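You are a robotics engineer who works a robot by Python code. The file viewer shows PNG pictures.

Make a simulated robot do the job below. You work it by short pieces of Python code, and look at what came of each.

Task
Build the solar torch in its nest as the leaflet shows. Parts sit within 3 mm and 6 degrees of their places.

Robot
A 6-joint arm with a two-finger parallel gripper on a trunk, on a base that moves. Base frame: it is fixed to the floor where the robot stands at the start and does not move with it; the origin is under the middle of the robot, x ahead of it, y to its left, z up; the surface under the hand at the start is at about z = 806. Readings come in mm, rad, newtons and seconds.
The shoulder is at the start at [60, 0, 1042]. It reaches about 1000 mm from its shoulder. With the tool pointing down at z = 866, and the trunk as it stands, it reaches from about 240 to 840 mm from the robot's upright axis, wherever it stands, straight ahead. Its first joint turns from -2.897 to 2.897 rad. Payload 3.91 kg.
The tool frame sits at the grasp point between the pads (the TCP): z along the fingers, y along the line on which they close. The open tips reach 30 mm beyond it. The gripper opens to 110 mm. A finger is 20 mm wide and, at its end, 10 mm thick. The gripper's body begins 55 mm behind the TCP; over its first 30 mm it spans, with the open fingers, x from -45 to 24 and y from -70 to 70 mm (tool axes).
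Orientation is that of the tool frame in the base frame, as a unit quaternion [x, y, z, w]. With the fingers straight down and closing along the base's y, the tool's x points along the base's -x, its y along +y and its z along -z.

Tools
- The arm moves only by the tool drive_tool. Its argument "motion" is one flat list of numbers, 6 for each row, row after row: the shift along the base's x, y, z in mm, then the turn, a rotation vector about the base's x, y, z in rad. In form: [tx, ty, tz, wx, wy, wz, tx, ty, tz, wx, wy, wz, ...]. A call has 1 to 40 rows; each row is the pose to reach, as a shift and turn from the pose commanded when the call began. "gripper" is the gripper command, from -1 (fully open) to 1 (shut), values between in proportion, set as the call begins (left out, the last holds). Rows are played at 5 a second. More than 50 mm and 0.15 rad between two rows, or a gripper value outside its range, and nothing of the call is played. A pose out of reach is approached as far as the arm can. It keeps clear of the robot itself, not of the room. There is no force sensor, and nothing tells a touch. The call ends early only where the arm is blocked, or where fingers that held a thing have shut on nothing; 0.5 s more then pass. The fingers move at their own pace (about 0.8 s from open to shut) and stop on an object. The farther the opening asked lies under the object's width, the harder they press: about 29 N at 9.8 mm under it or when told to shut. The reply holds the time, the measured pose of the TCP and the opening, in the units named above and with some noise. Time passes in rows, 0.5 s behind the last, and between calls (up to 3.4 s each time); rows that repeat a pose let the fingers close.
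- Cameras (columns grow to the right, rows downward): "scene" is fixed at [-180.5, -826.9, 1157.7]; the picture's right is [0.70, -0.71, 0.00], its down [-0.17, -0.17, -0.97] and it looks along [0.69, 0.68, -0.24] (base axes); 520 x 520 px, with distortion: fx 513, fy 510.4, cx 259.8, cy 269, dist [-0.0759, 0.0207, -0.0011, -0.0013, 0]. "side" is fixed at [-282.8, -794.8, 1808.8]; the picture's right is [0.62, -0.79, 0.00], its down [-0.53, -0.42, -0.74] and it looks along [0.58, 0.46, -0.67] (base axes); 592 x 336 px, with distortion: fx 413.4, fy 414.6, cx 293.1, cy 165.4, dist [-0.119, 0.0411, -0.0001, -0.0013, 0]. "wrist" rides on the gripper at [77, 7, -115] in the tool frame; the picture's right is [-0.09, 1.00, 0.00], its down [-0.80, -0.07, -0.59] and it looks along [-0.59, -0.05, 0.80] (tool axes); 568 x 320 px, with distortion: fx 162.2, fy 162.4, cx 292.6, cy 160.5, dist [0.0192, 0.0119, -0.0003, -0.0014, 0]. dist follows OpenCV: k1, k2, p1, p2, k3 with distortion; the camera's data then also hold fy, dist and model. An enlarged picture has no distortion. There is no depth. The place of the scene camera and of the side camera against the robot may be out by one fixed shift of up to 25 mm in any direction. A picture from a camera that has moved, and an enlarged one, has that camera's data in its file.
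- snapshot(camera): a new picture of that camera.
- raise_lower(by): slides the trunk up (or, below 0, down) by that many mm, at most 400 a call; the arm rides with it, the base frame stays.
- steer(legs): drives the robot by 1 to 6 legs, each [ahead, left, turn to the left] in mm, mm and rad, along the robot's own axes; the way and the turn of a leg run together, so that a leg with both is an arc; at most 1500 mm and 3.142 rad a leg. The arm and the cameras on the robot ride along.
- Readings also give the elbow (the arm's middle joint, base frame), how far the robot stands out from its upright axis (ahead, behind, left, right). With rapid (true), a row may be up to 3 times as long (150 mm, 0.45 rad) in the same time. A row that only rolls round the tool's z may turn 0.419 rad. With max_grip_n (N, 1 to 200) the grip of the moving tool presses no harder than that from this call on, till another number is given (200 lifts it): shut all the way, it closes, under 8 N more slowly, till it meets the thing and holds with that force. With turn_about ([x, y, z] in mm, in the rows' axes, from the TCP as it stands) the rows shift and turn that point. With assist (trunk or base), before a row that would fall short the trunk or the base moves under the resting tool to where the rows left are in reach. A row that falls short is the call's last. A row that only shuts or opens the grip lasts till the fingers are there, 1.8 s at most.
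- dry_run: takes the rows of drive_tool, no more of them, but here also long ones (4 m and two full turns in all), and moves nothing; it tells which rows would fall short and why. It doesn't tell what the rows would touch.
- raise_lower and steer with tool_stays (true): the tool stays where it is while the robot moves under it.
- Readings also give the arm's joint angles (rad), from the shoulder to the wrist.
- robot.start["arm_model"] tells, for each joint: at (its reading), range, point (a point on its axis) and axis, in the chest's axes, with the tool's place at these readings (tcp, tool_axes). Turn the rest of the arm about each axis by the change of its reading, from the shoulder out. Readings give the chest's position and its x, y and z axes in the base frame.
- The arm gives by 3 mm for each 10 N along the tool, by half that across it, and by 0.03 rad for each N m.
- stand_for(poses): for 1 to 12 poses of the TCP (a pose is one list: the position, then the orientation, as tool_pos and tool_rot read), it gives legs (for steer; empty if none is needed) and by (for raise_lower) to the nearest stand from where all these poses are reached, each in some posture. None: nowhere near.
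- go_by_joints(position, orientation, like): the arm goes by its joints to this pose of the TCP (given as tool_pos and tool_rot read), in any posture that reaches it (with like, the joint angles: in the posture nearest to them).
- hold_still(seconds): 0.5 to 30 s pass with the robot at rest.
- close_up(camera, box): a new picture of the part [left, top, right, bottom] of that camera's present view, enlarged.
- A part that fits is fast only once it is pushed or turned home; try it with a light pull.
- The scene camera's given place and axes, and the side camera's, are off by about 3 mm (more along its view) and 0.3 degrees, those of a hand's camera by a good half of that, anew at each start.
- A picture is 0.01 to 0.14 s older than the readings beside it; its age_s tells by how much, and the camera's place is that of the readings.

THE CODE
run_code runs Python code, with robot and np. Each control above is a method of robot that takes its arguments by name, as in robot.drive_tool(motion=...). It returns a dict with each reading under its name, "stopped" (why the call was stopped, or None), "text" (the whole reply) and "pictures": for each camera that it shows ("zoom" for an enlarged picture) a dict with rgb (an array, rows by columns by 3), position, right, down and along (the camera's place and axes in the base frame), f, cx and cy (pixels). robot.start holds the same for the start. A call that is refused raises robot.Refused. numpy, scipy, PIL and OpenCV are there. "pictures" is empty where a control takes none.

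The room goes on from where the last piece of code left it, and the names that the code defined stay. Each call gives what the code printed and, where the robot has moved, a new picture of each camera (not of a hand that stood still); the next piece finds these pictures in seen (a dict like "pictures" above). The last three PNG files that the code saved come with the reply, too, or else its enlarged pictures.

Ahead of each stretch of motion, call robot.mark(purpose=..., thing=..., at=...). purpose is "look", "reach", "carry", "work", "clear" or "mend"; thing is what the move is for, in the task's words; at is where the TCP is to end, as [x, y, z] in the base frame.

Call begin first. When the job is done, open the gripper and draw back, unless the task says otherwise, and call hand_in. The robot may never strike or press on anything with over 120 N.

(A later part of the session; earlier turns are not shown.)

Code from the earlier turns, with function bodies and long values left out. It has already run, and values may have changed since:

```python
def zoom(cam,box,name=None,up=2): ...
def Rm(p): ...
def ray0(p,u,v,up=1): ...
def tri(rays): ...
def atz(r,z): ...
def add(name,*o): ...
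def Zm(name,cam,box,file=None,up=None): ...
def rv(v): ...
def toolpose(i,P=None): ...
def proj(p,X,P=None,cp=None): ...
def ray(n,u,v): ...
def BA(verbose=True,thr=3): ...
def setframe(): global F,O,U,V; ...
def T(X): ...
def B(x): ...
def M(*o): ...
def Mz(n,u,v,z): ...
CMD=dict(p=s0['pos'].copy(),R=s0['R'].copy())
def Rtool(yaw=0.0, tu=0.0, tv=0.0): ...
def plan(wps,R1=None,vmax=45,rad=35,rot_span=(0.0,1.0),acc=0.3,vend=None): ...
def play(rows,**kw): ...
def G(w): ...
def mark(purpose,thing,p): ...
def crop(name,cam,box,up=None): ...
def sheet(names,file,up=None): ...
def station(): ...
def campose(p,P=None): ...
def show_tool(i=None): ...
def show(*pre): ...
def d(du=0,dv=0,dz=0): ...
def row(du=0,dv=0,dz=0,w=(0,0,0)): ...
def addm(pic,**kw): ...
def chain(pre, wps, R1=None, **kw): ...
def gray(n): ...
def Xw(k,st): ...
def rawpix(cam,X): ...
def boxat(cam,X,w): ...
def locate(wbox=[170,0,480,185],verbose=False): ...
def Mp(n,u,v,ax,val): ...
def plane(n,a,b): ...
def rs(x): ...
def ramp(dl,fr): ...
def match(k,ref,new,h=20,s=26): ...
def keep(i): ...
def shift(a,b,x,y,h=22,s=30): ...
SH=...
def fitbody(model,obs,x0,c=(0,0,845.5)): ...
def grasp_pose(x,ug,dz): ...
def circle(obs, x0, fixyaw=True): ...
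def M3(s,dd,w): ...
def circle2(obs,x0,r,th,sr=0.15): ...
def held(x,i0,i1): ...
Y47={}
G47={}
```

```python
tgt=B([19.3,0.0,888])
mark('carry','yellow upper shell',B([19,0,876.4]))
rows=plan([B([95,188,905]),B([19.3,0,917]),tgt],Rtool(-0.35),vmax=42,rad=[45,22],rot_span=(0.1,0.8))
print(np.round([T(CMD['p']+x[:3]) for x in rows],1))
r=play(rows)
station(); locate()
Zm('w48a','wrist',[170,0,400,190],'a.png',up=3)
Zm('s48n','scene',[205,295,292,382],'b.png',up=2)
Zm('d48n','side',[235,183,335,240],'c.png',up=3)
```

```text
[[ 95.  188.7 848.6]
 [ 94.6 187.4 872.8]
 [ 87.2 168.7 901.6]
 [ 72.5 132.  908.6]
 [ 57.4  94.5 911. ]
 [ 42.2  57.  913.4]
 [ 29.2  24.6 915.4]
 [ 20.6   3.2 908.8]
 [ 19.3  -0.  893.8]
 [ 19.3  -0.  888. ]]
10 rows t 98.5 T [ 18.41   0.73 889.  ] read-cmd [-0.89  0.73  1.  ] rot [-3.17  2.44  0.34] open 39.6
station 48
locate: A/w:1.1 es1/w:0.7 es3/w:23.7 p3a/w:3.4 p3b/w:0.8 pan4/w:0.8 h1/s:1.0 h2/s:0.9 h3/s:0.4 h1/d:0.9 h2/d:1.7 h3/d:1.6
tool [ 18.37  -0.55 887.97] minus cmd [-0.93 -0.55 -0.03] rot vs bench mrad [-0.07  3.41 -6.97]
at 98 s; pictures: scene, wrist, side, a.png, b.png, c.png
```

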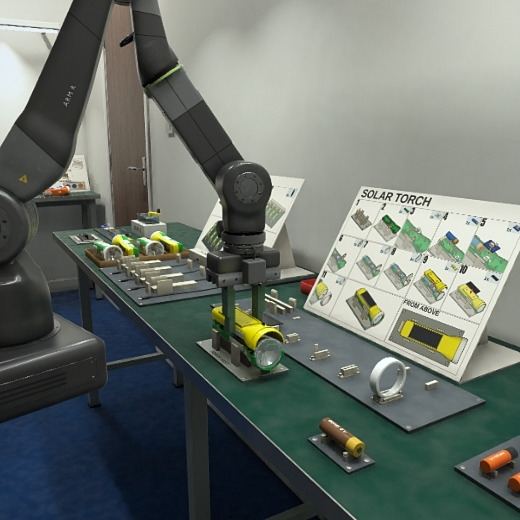

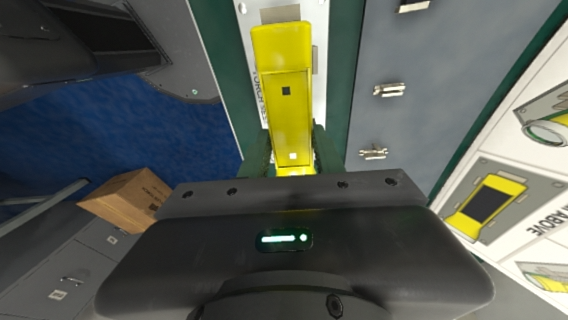

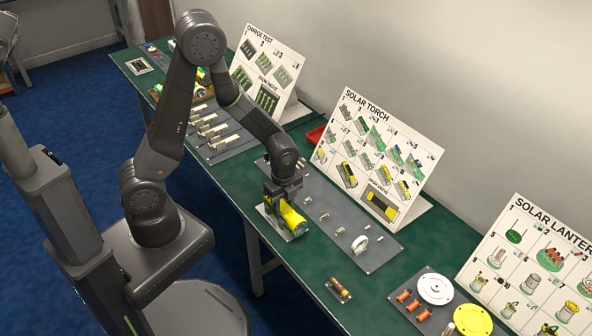

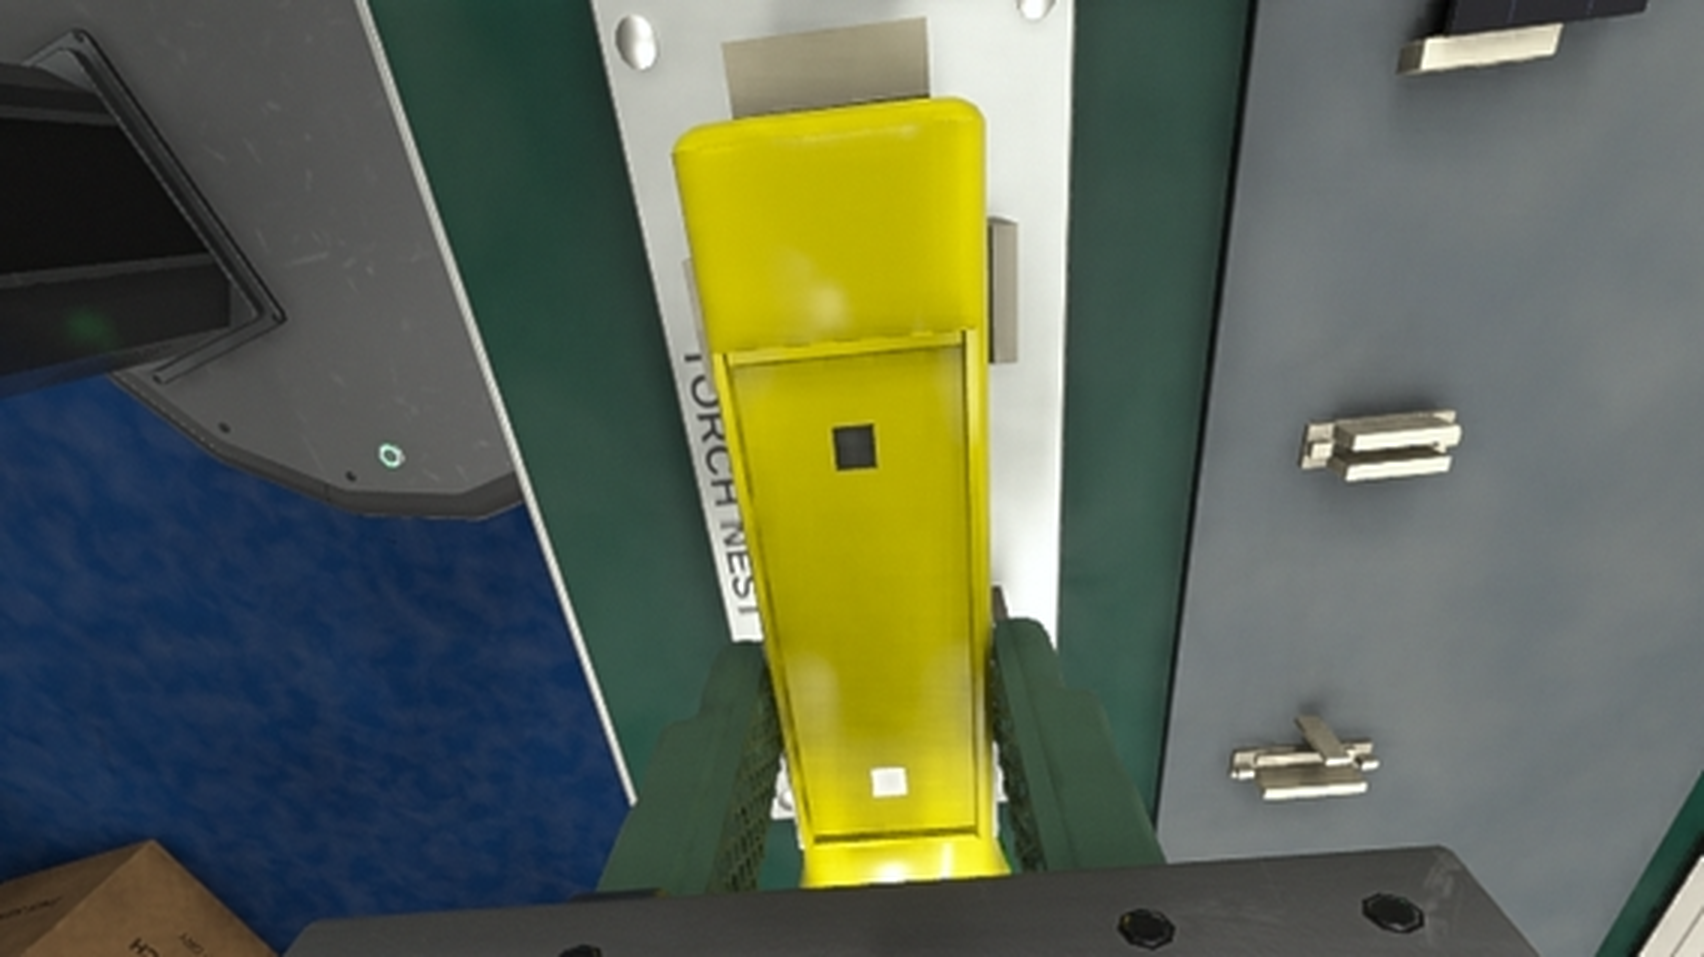

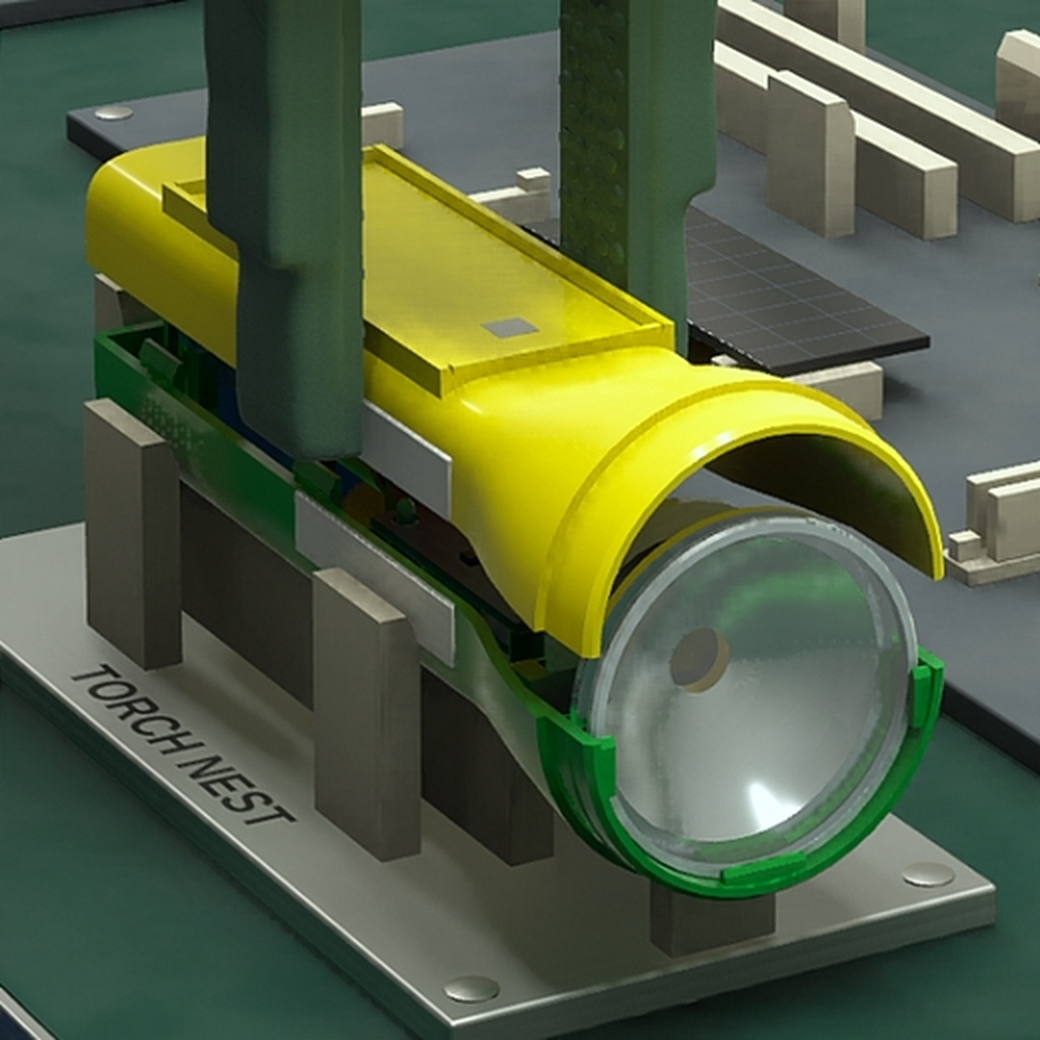

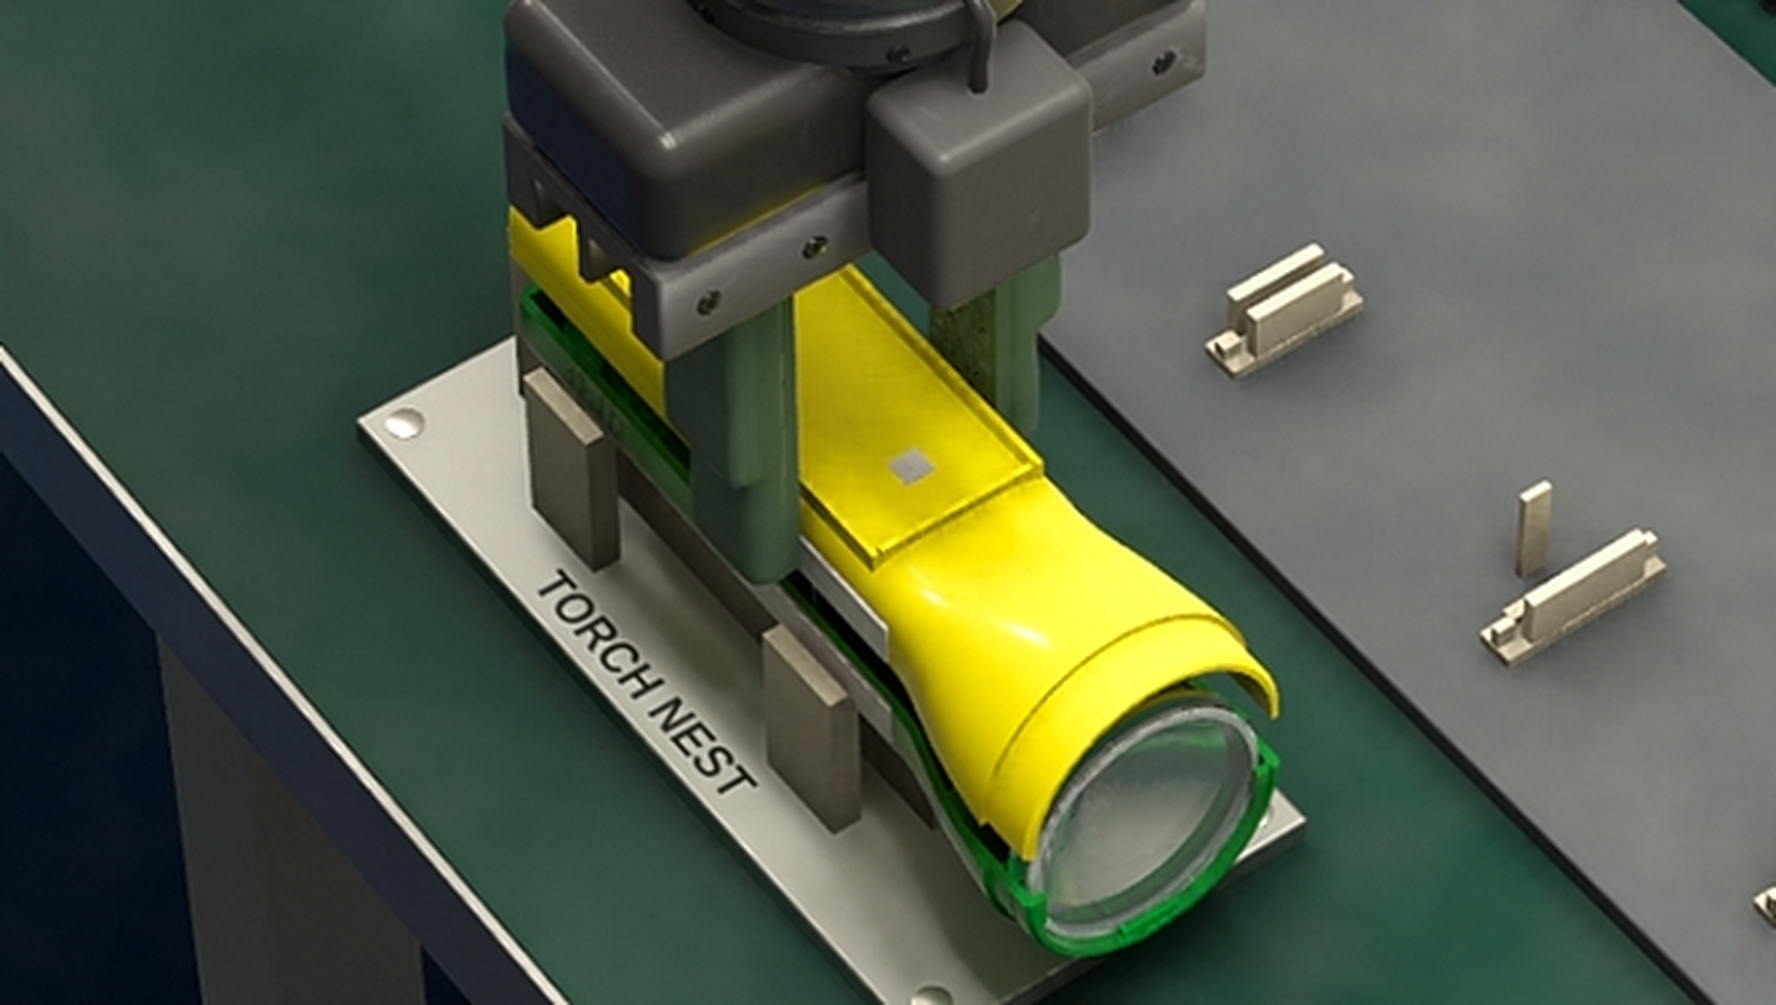

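```python
pairs=dict(strip=(((451,521),(889,663)),((454,604),(892,704))),lipn=(((583,657),(1026,861)),((585,744),(1027,899))),lipf=(((944,577),(1279,714)),((943,664),(1279,758))))
for k,(y,g) in pairs.items():
    a,ea=M(('s48n',*y[0]),('d48n',*y[1])); b,eb=M(('s48n',*g[0]),('d48n',*g[1])); print(k,a,b,a-b,ea,eb)
print('pad2',M(('s48n',510,327),('d48n',911,466),('w48a',888,781)),M(('s48n',510,327),('d48n',911,466)))
print('pad1',Mz('w48a',855,446,874))
print('ctn',M(('s48n',163,185),('w48a',710,354)),'ctf',M(('s48n',381,144),('w48a',978,329)))
print('chn',M(('s48n',441,371),('d48n',872,558)),'chf',M(('s48n',673,324),('d48n',1044,465)))
Zm('s48h','scene',[238,315,292,375],'a.png',up=2)
Zm('s48t','scene',[205,300,245,340],'b.png',up=2)
Zm('d48h','side',[270,204,330,238],'c.png',up=2)
```

```text
strip [ 53.82 -21.67 857.06] [ 53.02 -20.76 844.8 ] [ 0.8  -0.92 12.26] [0.06, 0.06] [0.14, 0.14]
lipn [101.75 -28.35 856.87] [100.17 -27.07 844.23] [ 1.58 -1.28 12.64] [0.16, 0.16] [0.24, 0.24]
lipf [102.3   24.78 857.09] [101.94  25.25 844.76] [ 0.36 -0.46 12.32] [0.05, 0.05] [0.08, 0.08]
pad2 (array([ 32.17,  -1.06, 873.81]), [0.08, 0.06, 0.09]) (array([ 32.04,  -0.94, 873.7 ]), [0.02, 0.02])
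pad1 [-27.86  -0.26 874.  ]
ctn (array([-41.75, -18.35, 875.29]), [0.16, 0.16]) ctf (array([-41.54,  17.75, 875.83]), [0.29, 0.29])
chn (array([ 45.93, -19.06, 875.11]), [0.09, 0.09]) chf (array([ 46.96,  16.29, 875.82]), [0.09, 0.09])
at 98 s; pictures: a.png, b.png, c.png
```

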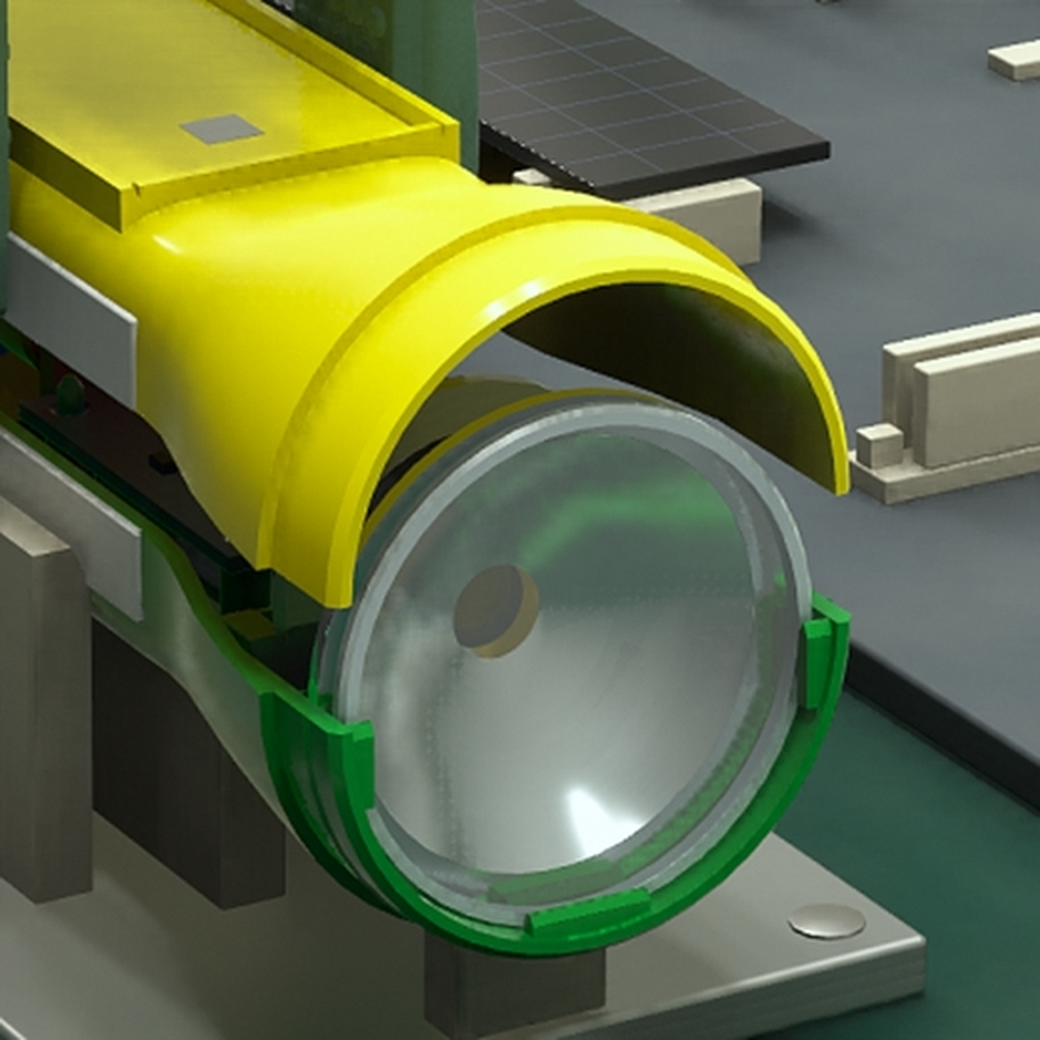

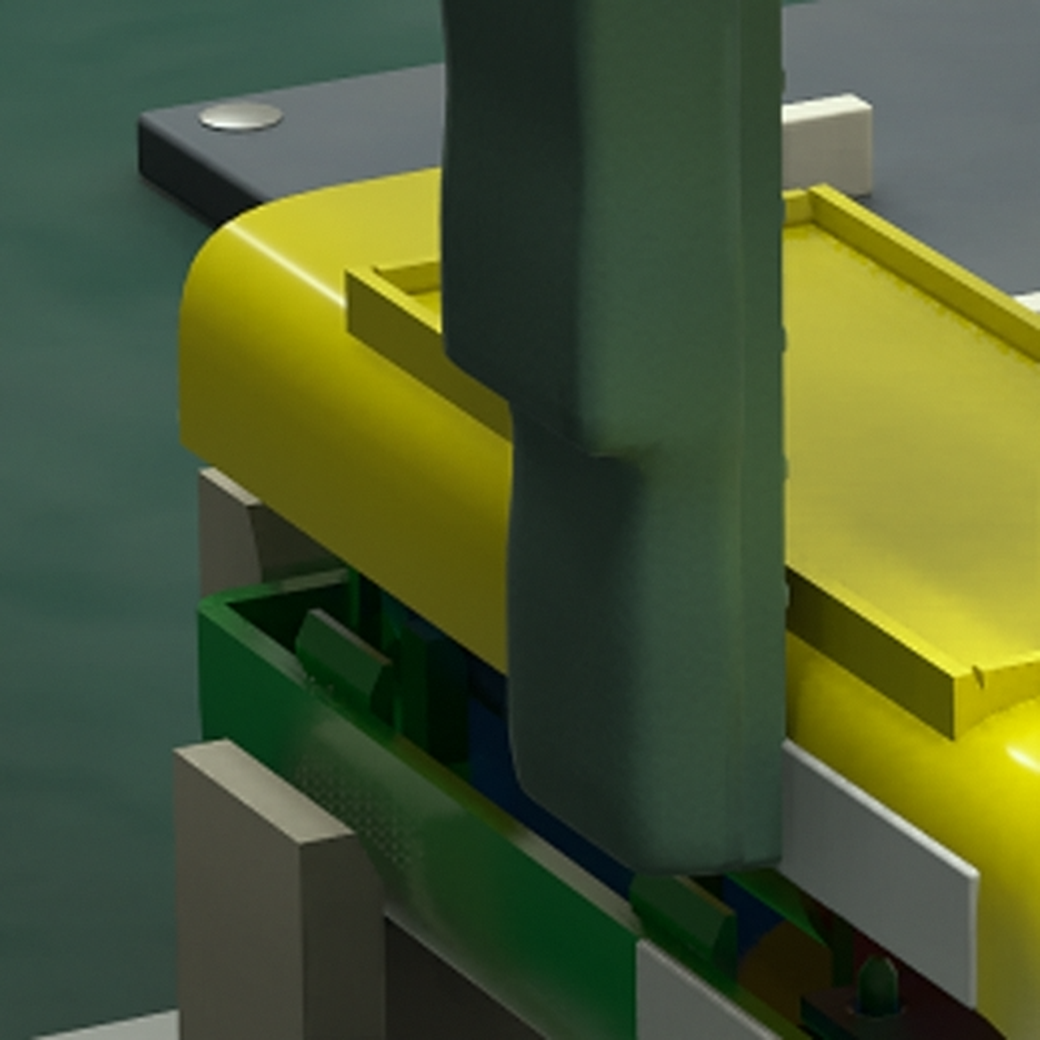

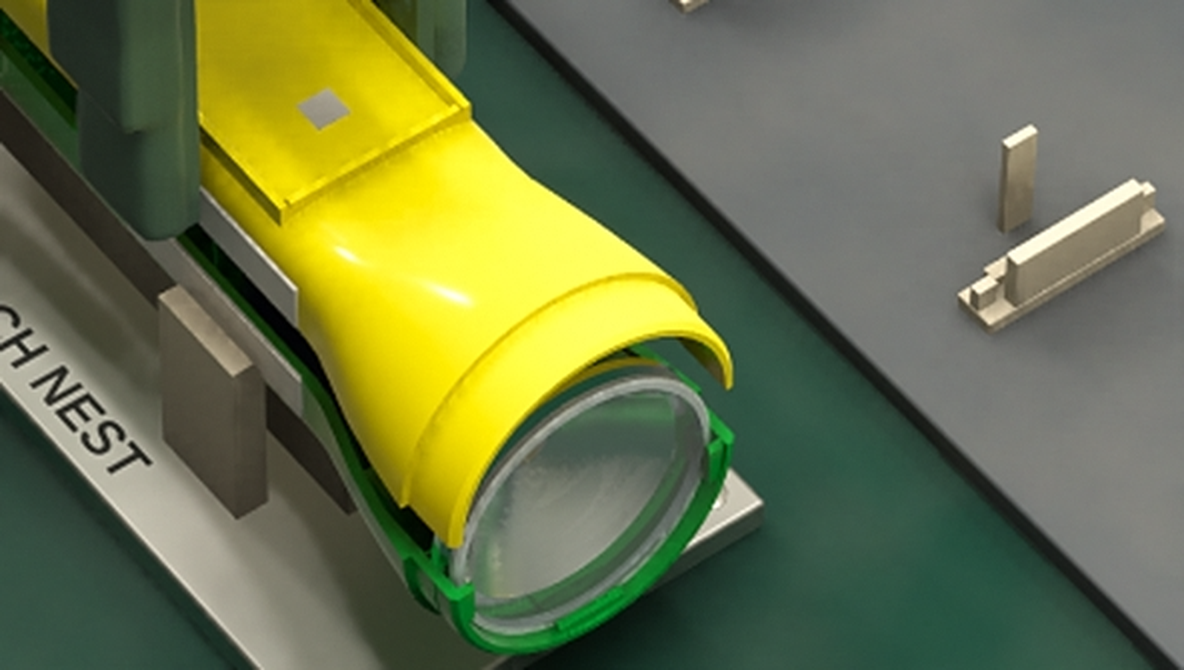

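```python
pairs=dict(strip=(((137,411),(298,329)),((141,533),(302,381))),lipn=(((327,607),(448,547)),((330,736),(450,601))),lipf=(((850,490),(733,386)),((850,619),(734,437))),step=(((257,568),(399,502)),((259,696),(402,556))))
for k,(y,g) in pairs.items():
    a,ea=M(('s48h',*y[0]),('d48h',*y[1])); b,eb=M(('s48h',*g[0]),('d48h',*g[1])); print(k,a,b,a-b,ea,eb)
print(Mp('s48t',181,440,0,-64.5),Mp('s48t',198,605,0,-64.5))
print(Mz('s48t',181,440,857.3),Mz('s48t',198,605,844.9))
print(Mp('d48n',510,255,0,-64.5),Mp('d48n',521,297,0,-64.5))
for uv in [(735,120),(930,98)]: print('tail edge',Mz('w48a',*uv,872),Mz('w48a',*uv,857))
for uv in [(722,44),(926,17)]: print('stop',Mz('w48a',*uv,850.5))
show('es')
```

```text
strip [ 53.78 -21.59 856.9 ] [ 54.42 -21.53 845.16] [-0.64 -0.06 11.74] [0.02, 0.02] [0.05, 0.05]
lipn [100.93 -28.08 856.47] [101.86 -28.35 844.83] [-0.93  0.27 11.64] [0.02, 0.02] [0.04, 0.04]
lipf [102.5   24.61 857.29] [102.43  25.04 844.81] [ 0.07 -0.44 12.48] [0.03, 0.03] [0.11, 0.11]
step [ 89.42 -28.67 856.  ] [ 90.37 -28.94 844.35] [-0.96  0.28 11.66] [0.02, 0.02] [0.07, 0.07]
[-64.5  -20.23 856.89] [-64.5  -19.19 844.75]
[-63.42 -20.72 857.3 ] [-64.12 -19.37 844.9 ]
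[-64.5  -20.4  856.52] [-64.5  -18.71 844.39]
tail edge [-66.13 -10.51 872.  ] [-67.08 -12.56 857.  ]
tail edge [-65.92  13.34 872.  ] [-66.85  14.   857.  ]
stop [-75.57 -13.58 850.5 ]
stop [-75.63  14.3  850.5 ]
es1 [-75.83 -13.74 850.29]; es2 [-75.79  14.31 850.24]; es3 [-67.67  14.23 850.3 ]; es4 [-67.77 -13.73 850.25];
at 98 s; pictures: none, as the robot has not moved
```

```python
w=np.array([-0.008,-0.003,-0.005])
rows=[row(0.4,0.4,-2.5,w*0.5),row(0.7,0.75,-6,w),row(0.7,0.75,-7.8,w)]
r=play(rows)
station(); locate()
Zm('w49a','wrist',[170,0,400,190],None,up=3)
Zm('s49n','scene',[205,295,292,382],None,up=2)
Zm('s49h','scene',[238,315,292,375],'a.png',up=2)
Zm('s49t','scene',[205,300,245,340],'b.png',up=2)
Zm('d49h','side',[270,204,330,238],'c.png',up=2)
print([shift('w48a','w49a',*p) for p in [(855,446),(888,781)]])
print([shift('s48h','s49h',*p) for p in [(141,600),(590,910),(495,610)]])
```

```text
3 rows t 99.6 T [ 19.18  -0.61 881.9 ] read-cmd [-0.82 -1.36  1.7 ] rot [ 2.75 -0.55 -3.45] open 39.6
station 49
locate: A/w:1.6 es1/w:0.9 es3/w:1.6 es4/w:3.7 p3a/w:4.4 p3b/w:0.4 h1/s:1.3 h2/s:1.2 h3/s:0.5 h1/d:0.8 h2/d:1.2 h3/d:2.0
tool [ 19.    -0.06 881.92] minus cmd [-1.   -0.81  1.72] rot vs bench mrad [ -6.13  -6.65 -14.85]
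[(0, 0, 1.0), (0, 0, 1.0)]
[(0, 0, 1.0), (0, 0, 1.0), (0, 0, 0.96)]
at 100 s; pictures: scene, wrist, side, a.png, b.png, c.png
```

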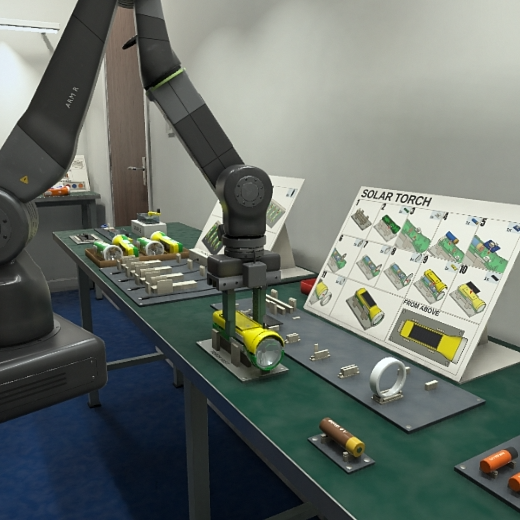

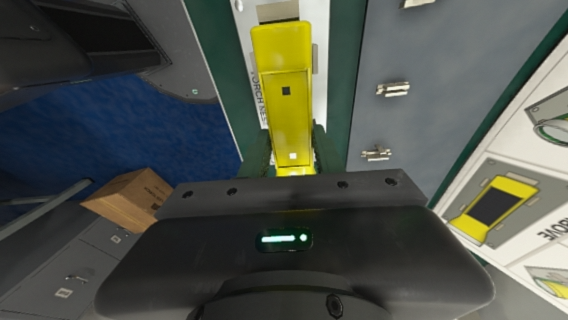

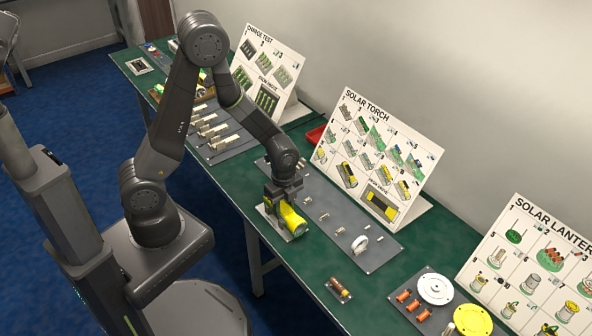

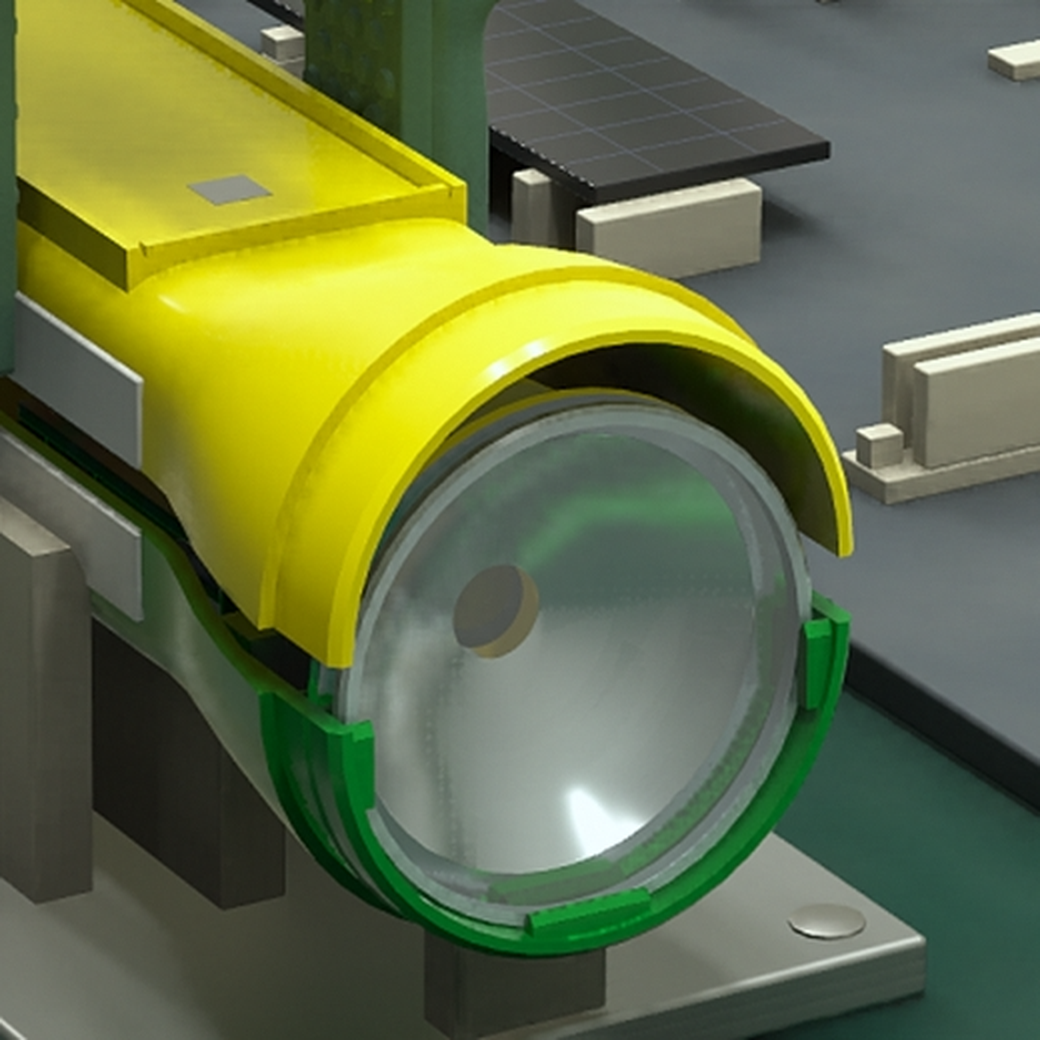

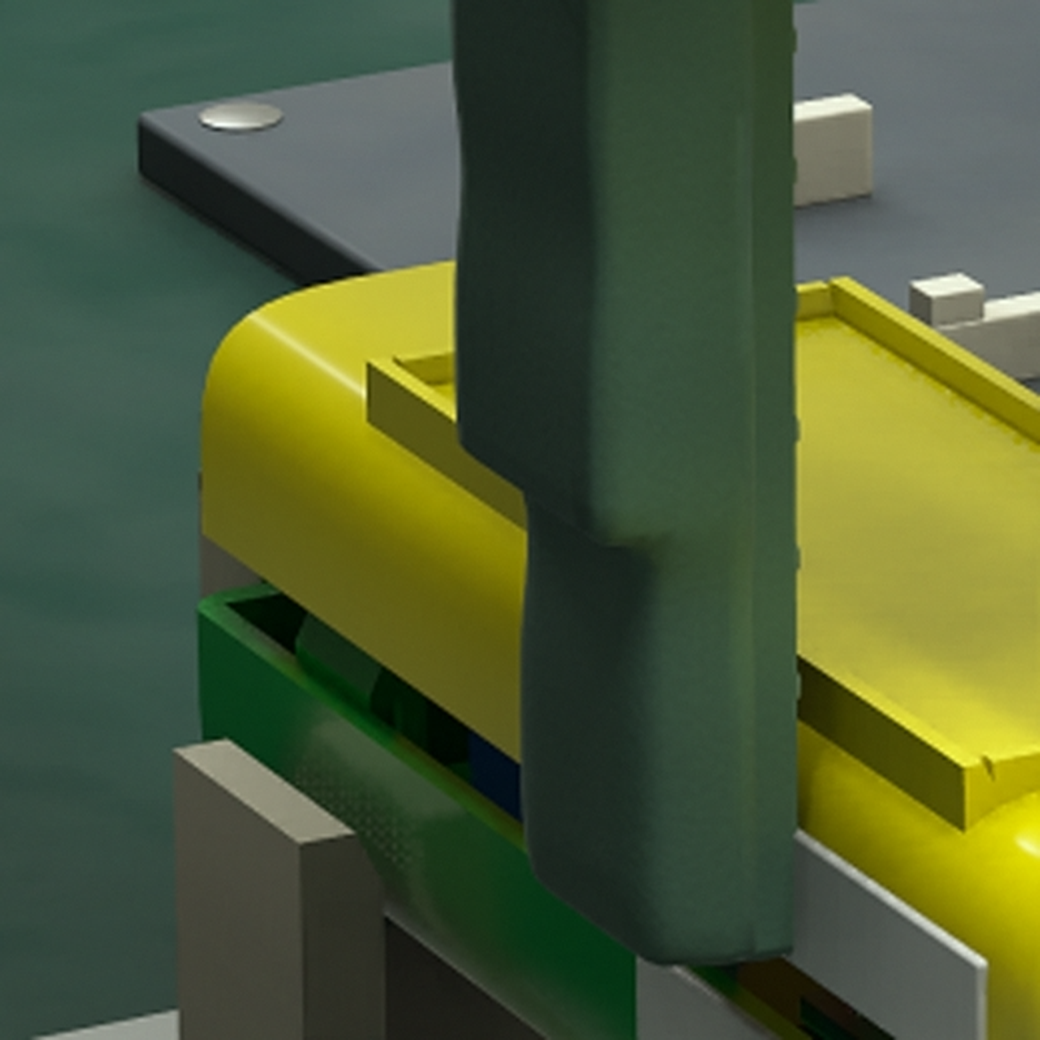

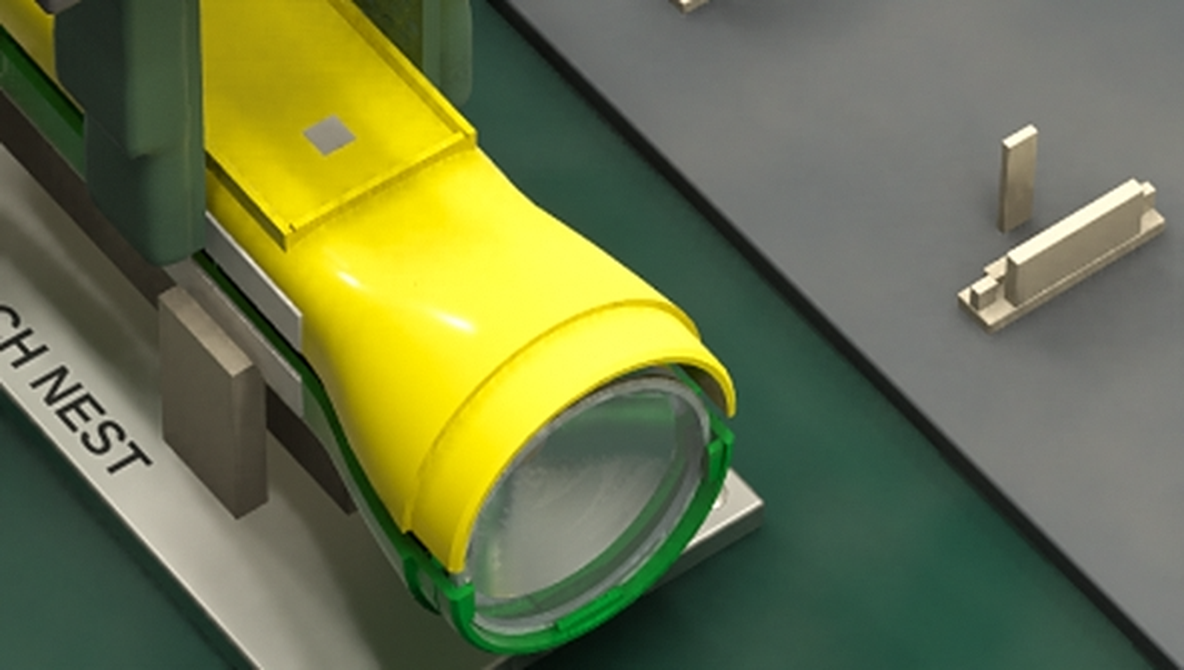

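```python
yy=dict(strip=((143,471),(302,356)),lipn=((329,667),(450,572)),lipf=((853,553),(735,413)),step=((260,628),(401,528)))
for k,y in yy.items():
    g=pairs[k][1]
    a,ea=M(('s49h',*y[0]),('d49h',*y[1])); b,eb=M(('s48h',*g[0]),('d48h',*g[1])); print(k,a,b,a-b,ea,eb)
print(Mp('s49t',202,533,0,-64.5),Mp('s48t',198,605,0,-64.5))
```

```text
strip [ 54.63 -21.49 851.3 ] [ 54.42 -21.53 845.16] [0.22 0.03 6.14] [0.03, 0.03] [0.05, 0.05]
lipn [101.43 -28.12 851.08] [101.86 -28.35 844.83] [-0.44  0.23  6.25] [0.05, 0.05] [0.04, 0.04]
lipf [103.1   24.67 851.46] [102.43  25.04 844.81] [ 0.67 -0.38  6.65] [0.01, 0.01] [0.11, 0.11]
step [ 90.07 -28.77 850.61] [ 90.37 -28.94 844.35] [-0.3   0.17  6.26] [0.02, 0.02] [0.07, 0.07]
[-64.5  -18.79 849.91] [-64.5  -19.19 844.75]
at 100 s; pictures: none, as the robot has not moved
```

```python
w=np.array([-0.002,0.005,0])
mark('work','yellow upper shell',B([19,0,876]))
rows=[row(0,0,z,w*min(1,-z/3)) for z in (-1.5,-3.5,-5.5,-7.5,-9.5,-11,-12)]
r=play(rows)
station(); locate()
def pics(i):
    Zm(f'w{i}a','wrist',[170,0,400,190],None,up=3)
    Zm(f's{i}n','scene',[205,295,292,382],None,up=2)
    Zm(f's{i}h','scene',[238,315,292,375],'a.png',up=2)
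    Zm(f's{i}t','scene',[205,300,245,340],'b.png',up=2)
    Zm(f'd{i}h','side',[270,204,330,238],'c.png',up=2)
pics(50)
print([shift('w48a','w50a',*p) for p in [(855,446),(888,781)]])
print([shift('s48h','s50h',*p) for p in [(141,600),(590,910),(495,610)]])
```

```text
7 rows t 101.2 T [ 20.29   1.03 876.6 ] read-cmd [0.29 0.28 8.4 ] rot [ 0.01 -1.87 -1.87] open 39.6
station 50
locate: es3/w:0.8 es4/w:0.5 p3a/w:3.3 p3b/w:1.2 h1/s:0.5 h2/s:0.6 h3/s:1.2 h1/d:0.5 h2/d:0.4 h3/d:0.9
tool [ 19.8    0.48 875.92] minus cmd [-0.2  -0.27  7.72] rot vs bench mrad [ -8.44  -0.78 -14.24]
[(0, 0, 1.0), (0, 0, 1.0)]
[(12, 3, 0.98), (23, 0, 0.99), (13, 3, 0.9)]
at 101 s; pictures: scene, wrist, side, a.png, b.png, c.png
```

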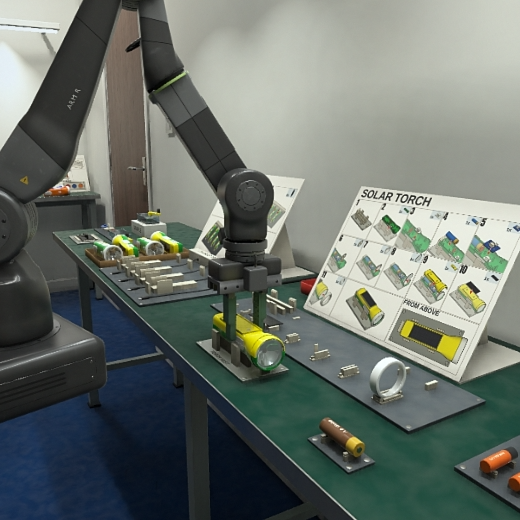

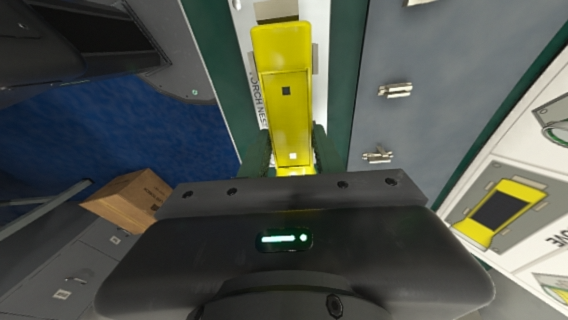

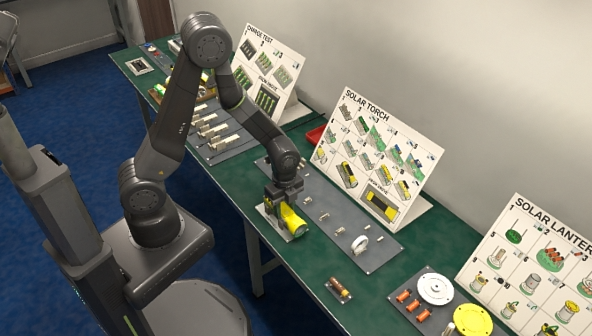

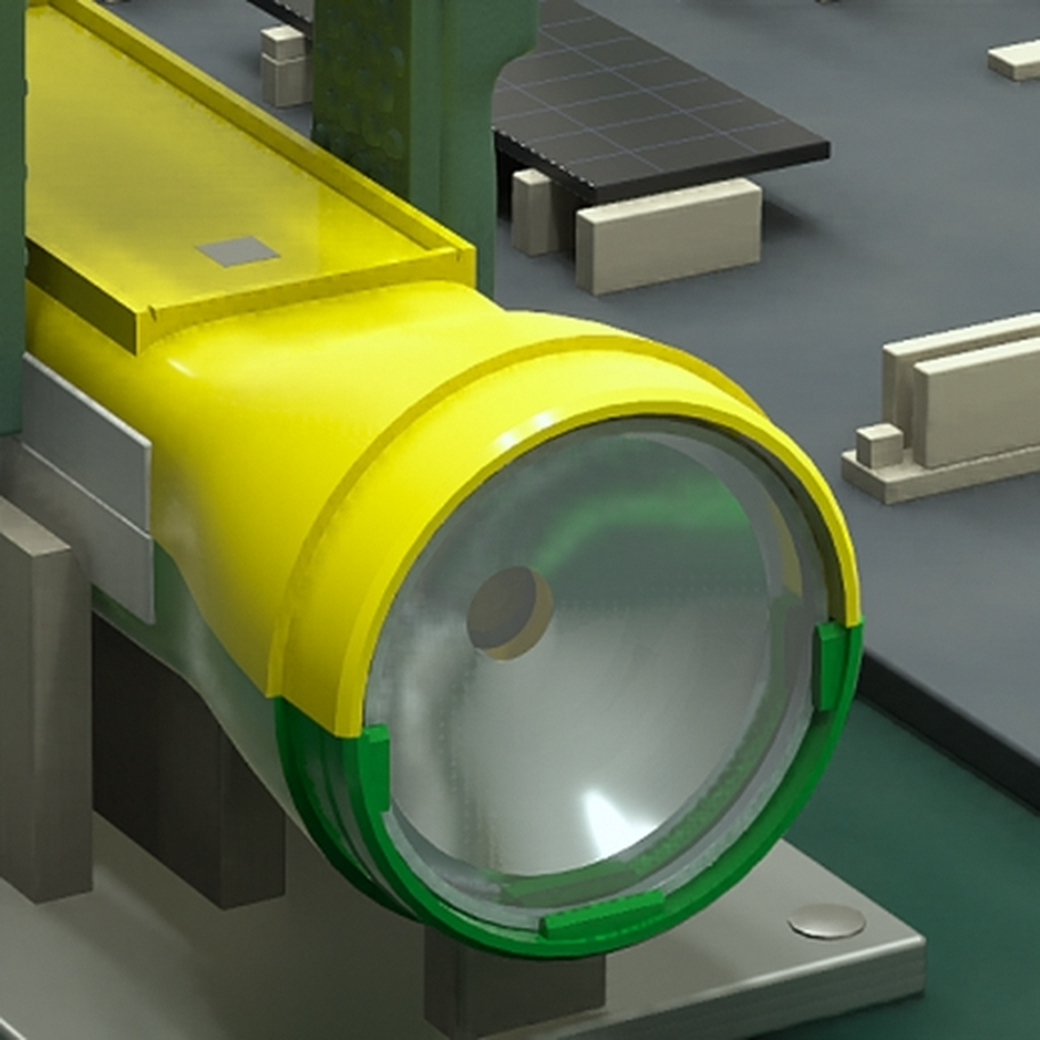

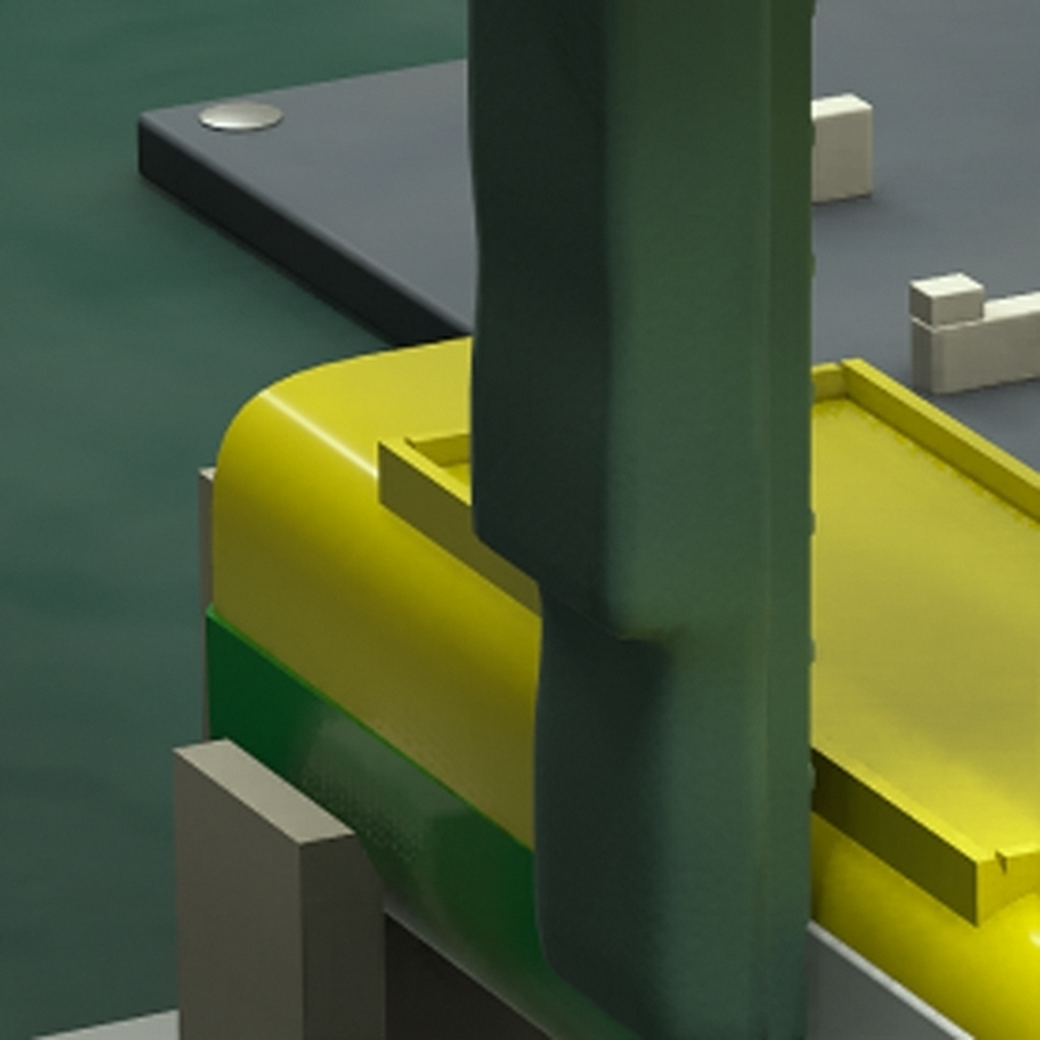

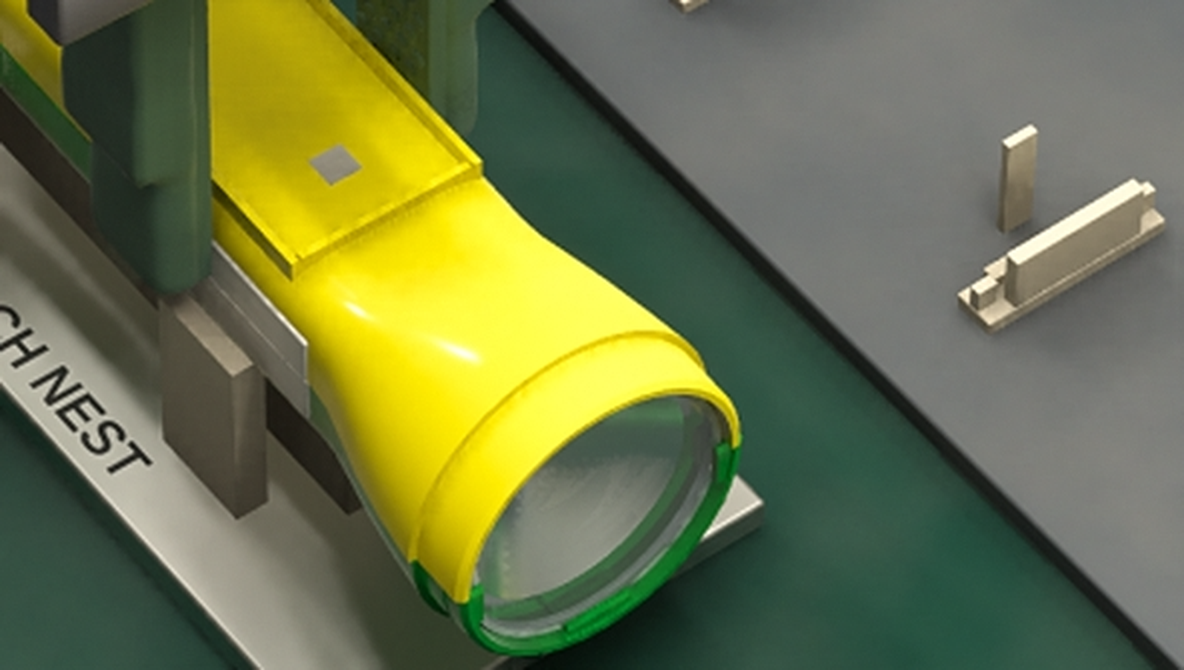

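```python
mark('work','yellow upper shell',B([19.5,0.5,879]))
r=play([row(0,0,z) for z in (3,6,8,9.5)])
station(); locate()
pics(51)
print([shift('w48a','w51a',*p) for p in [(855,446),(888,781)]])
print('green',[shift('s50h','s51h',*p,s=50) for p in [(153,603),(600,915),(508,613)]],'yellow',[shift('s50h','s51h',*p,s=50) for p in [(238,250),(140,320)]])
```

```text
4 rows t 102.3 T [ 19.59   0.95 878.9 ] read-cmd [-0.41  0.2   1.2 ] rot [-1.58 -0.66 -3.47] open 39.6
station 51
locate: A/w:0.2 es3/w:0.4 es4/w:2.3 p3a/w:3.4 p3b/w:1.1 h1/s:0.5 h2/s:0.6 h3/s:1.0 h1/d:0.4 h2/d:0.6 h3/d:1.0
tool [ 19.71   0.37 878.01] minus cmd [-0.29 -0.38  0.31] rot vs bench mrad [-11.48   4.72 -14.67]
[(0, 0, 1.0), (0, 0, 1.0)]
green [(-2, -19, 0.97), (1, -19, 0.99), (-2, -18, 0.96)] yellow [(-2, -19, 0.99), (-1, -20, 0.99)]
at 102 s; pictures: scene, wrist, side, a.png, b.png, c.png
```

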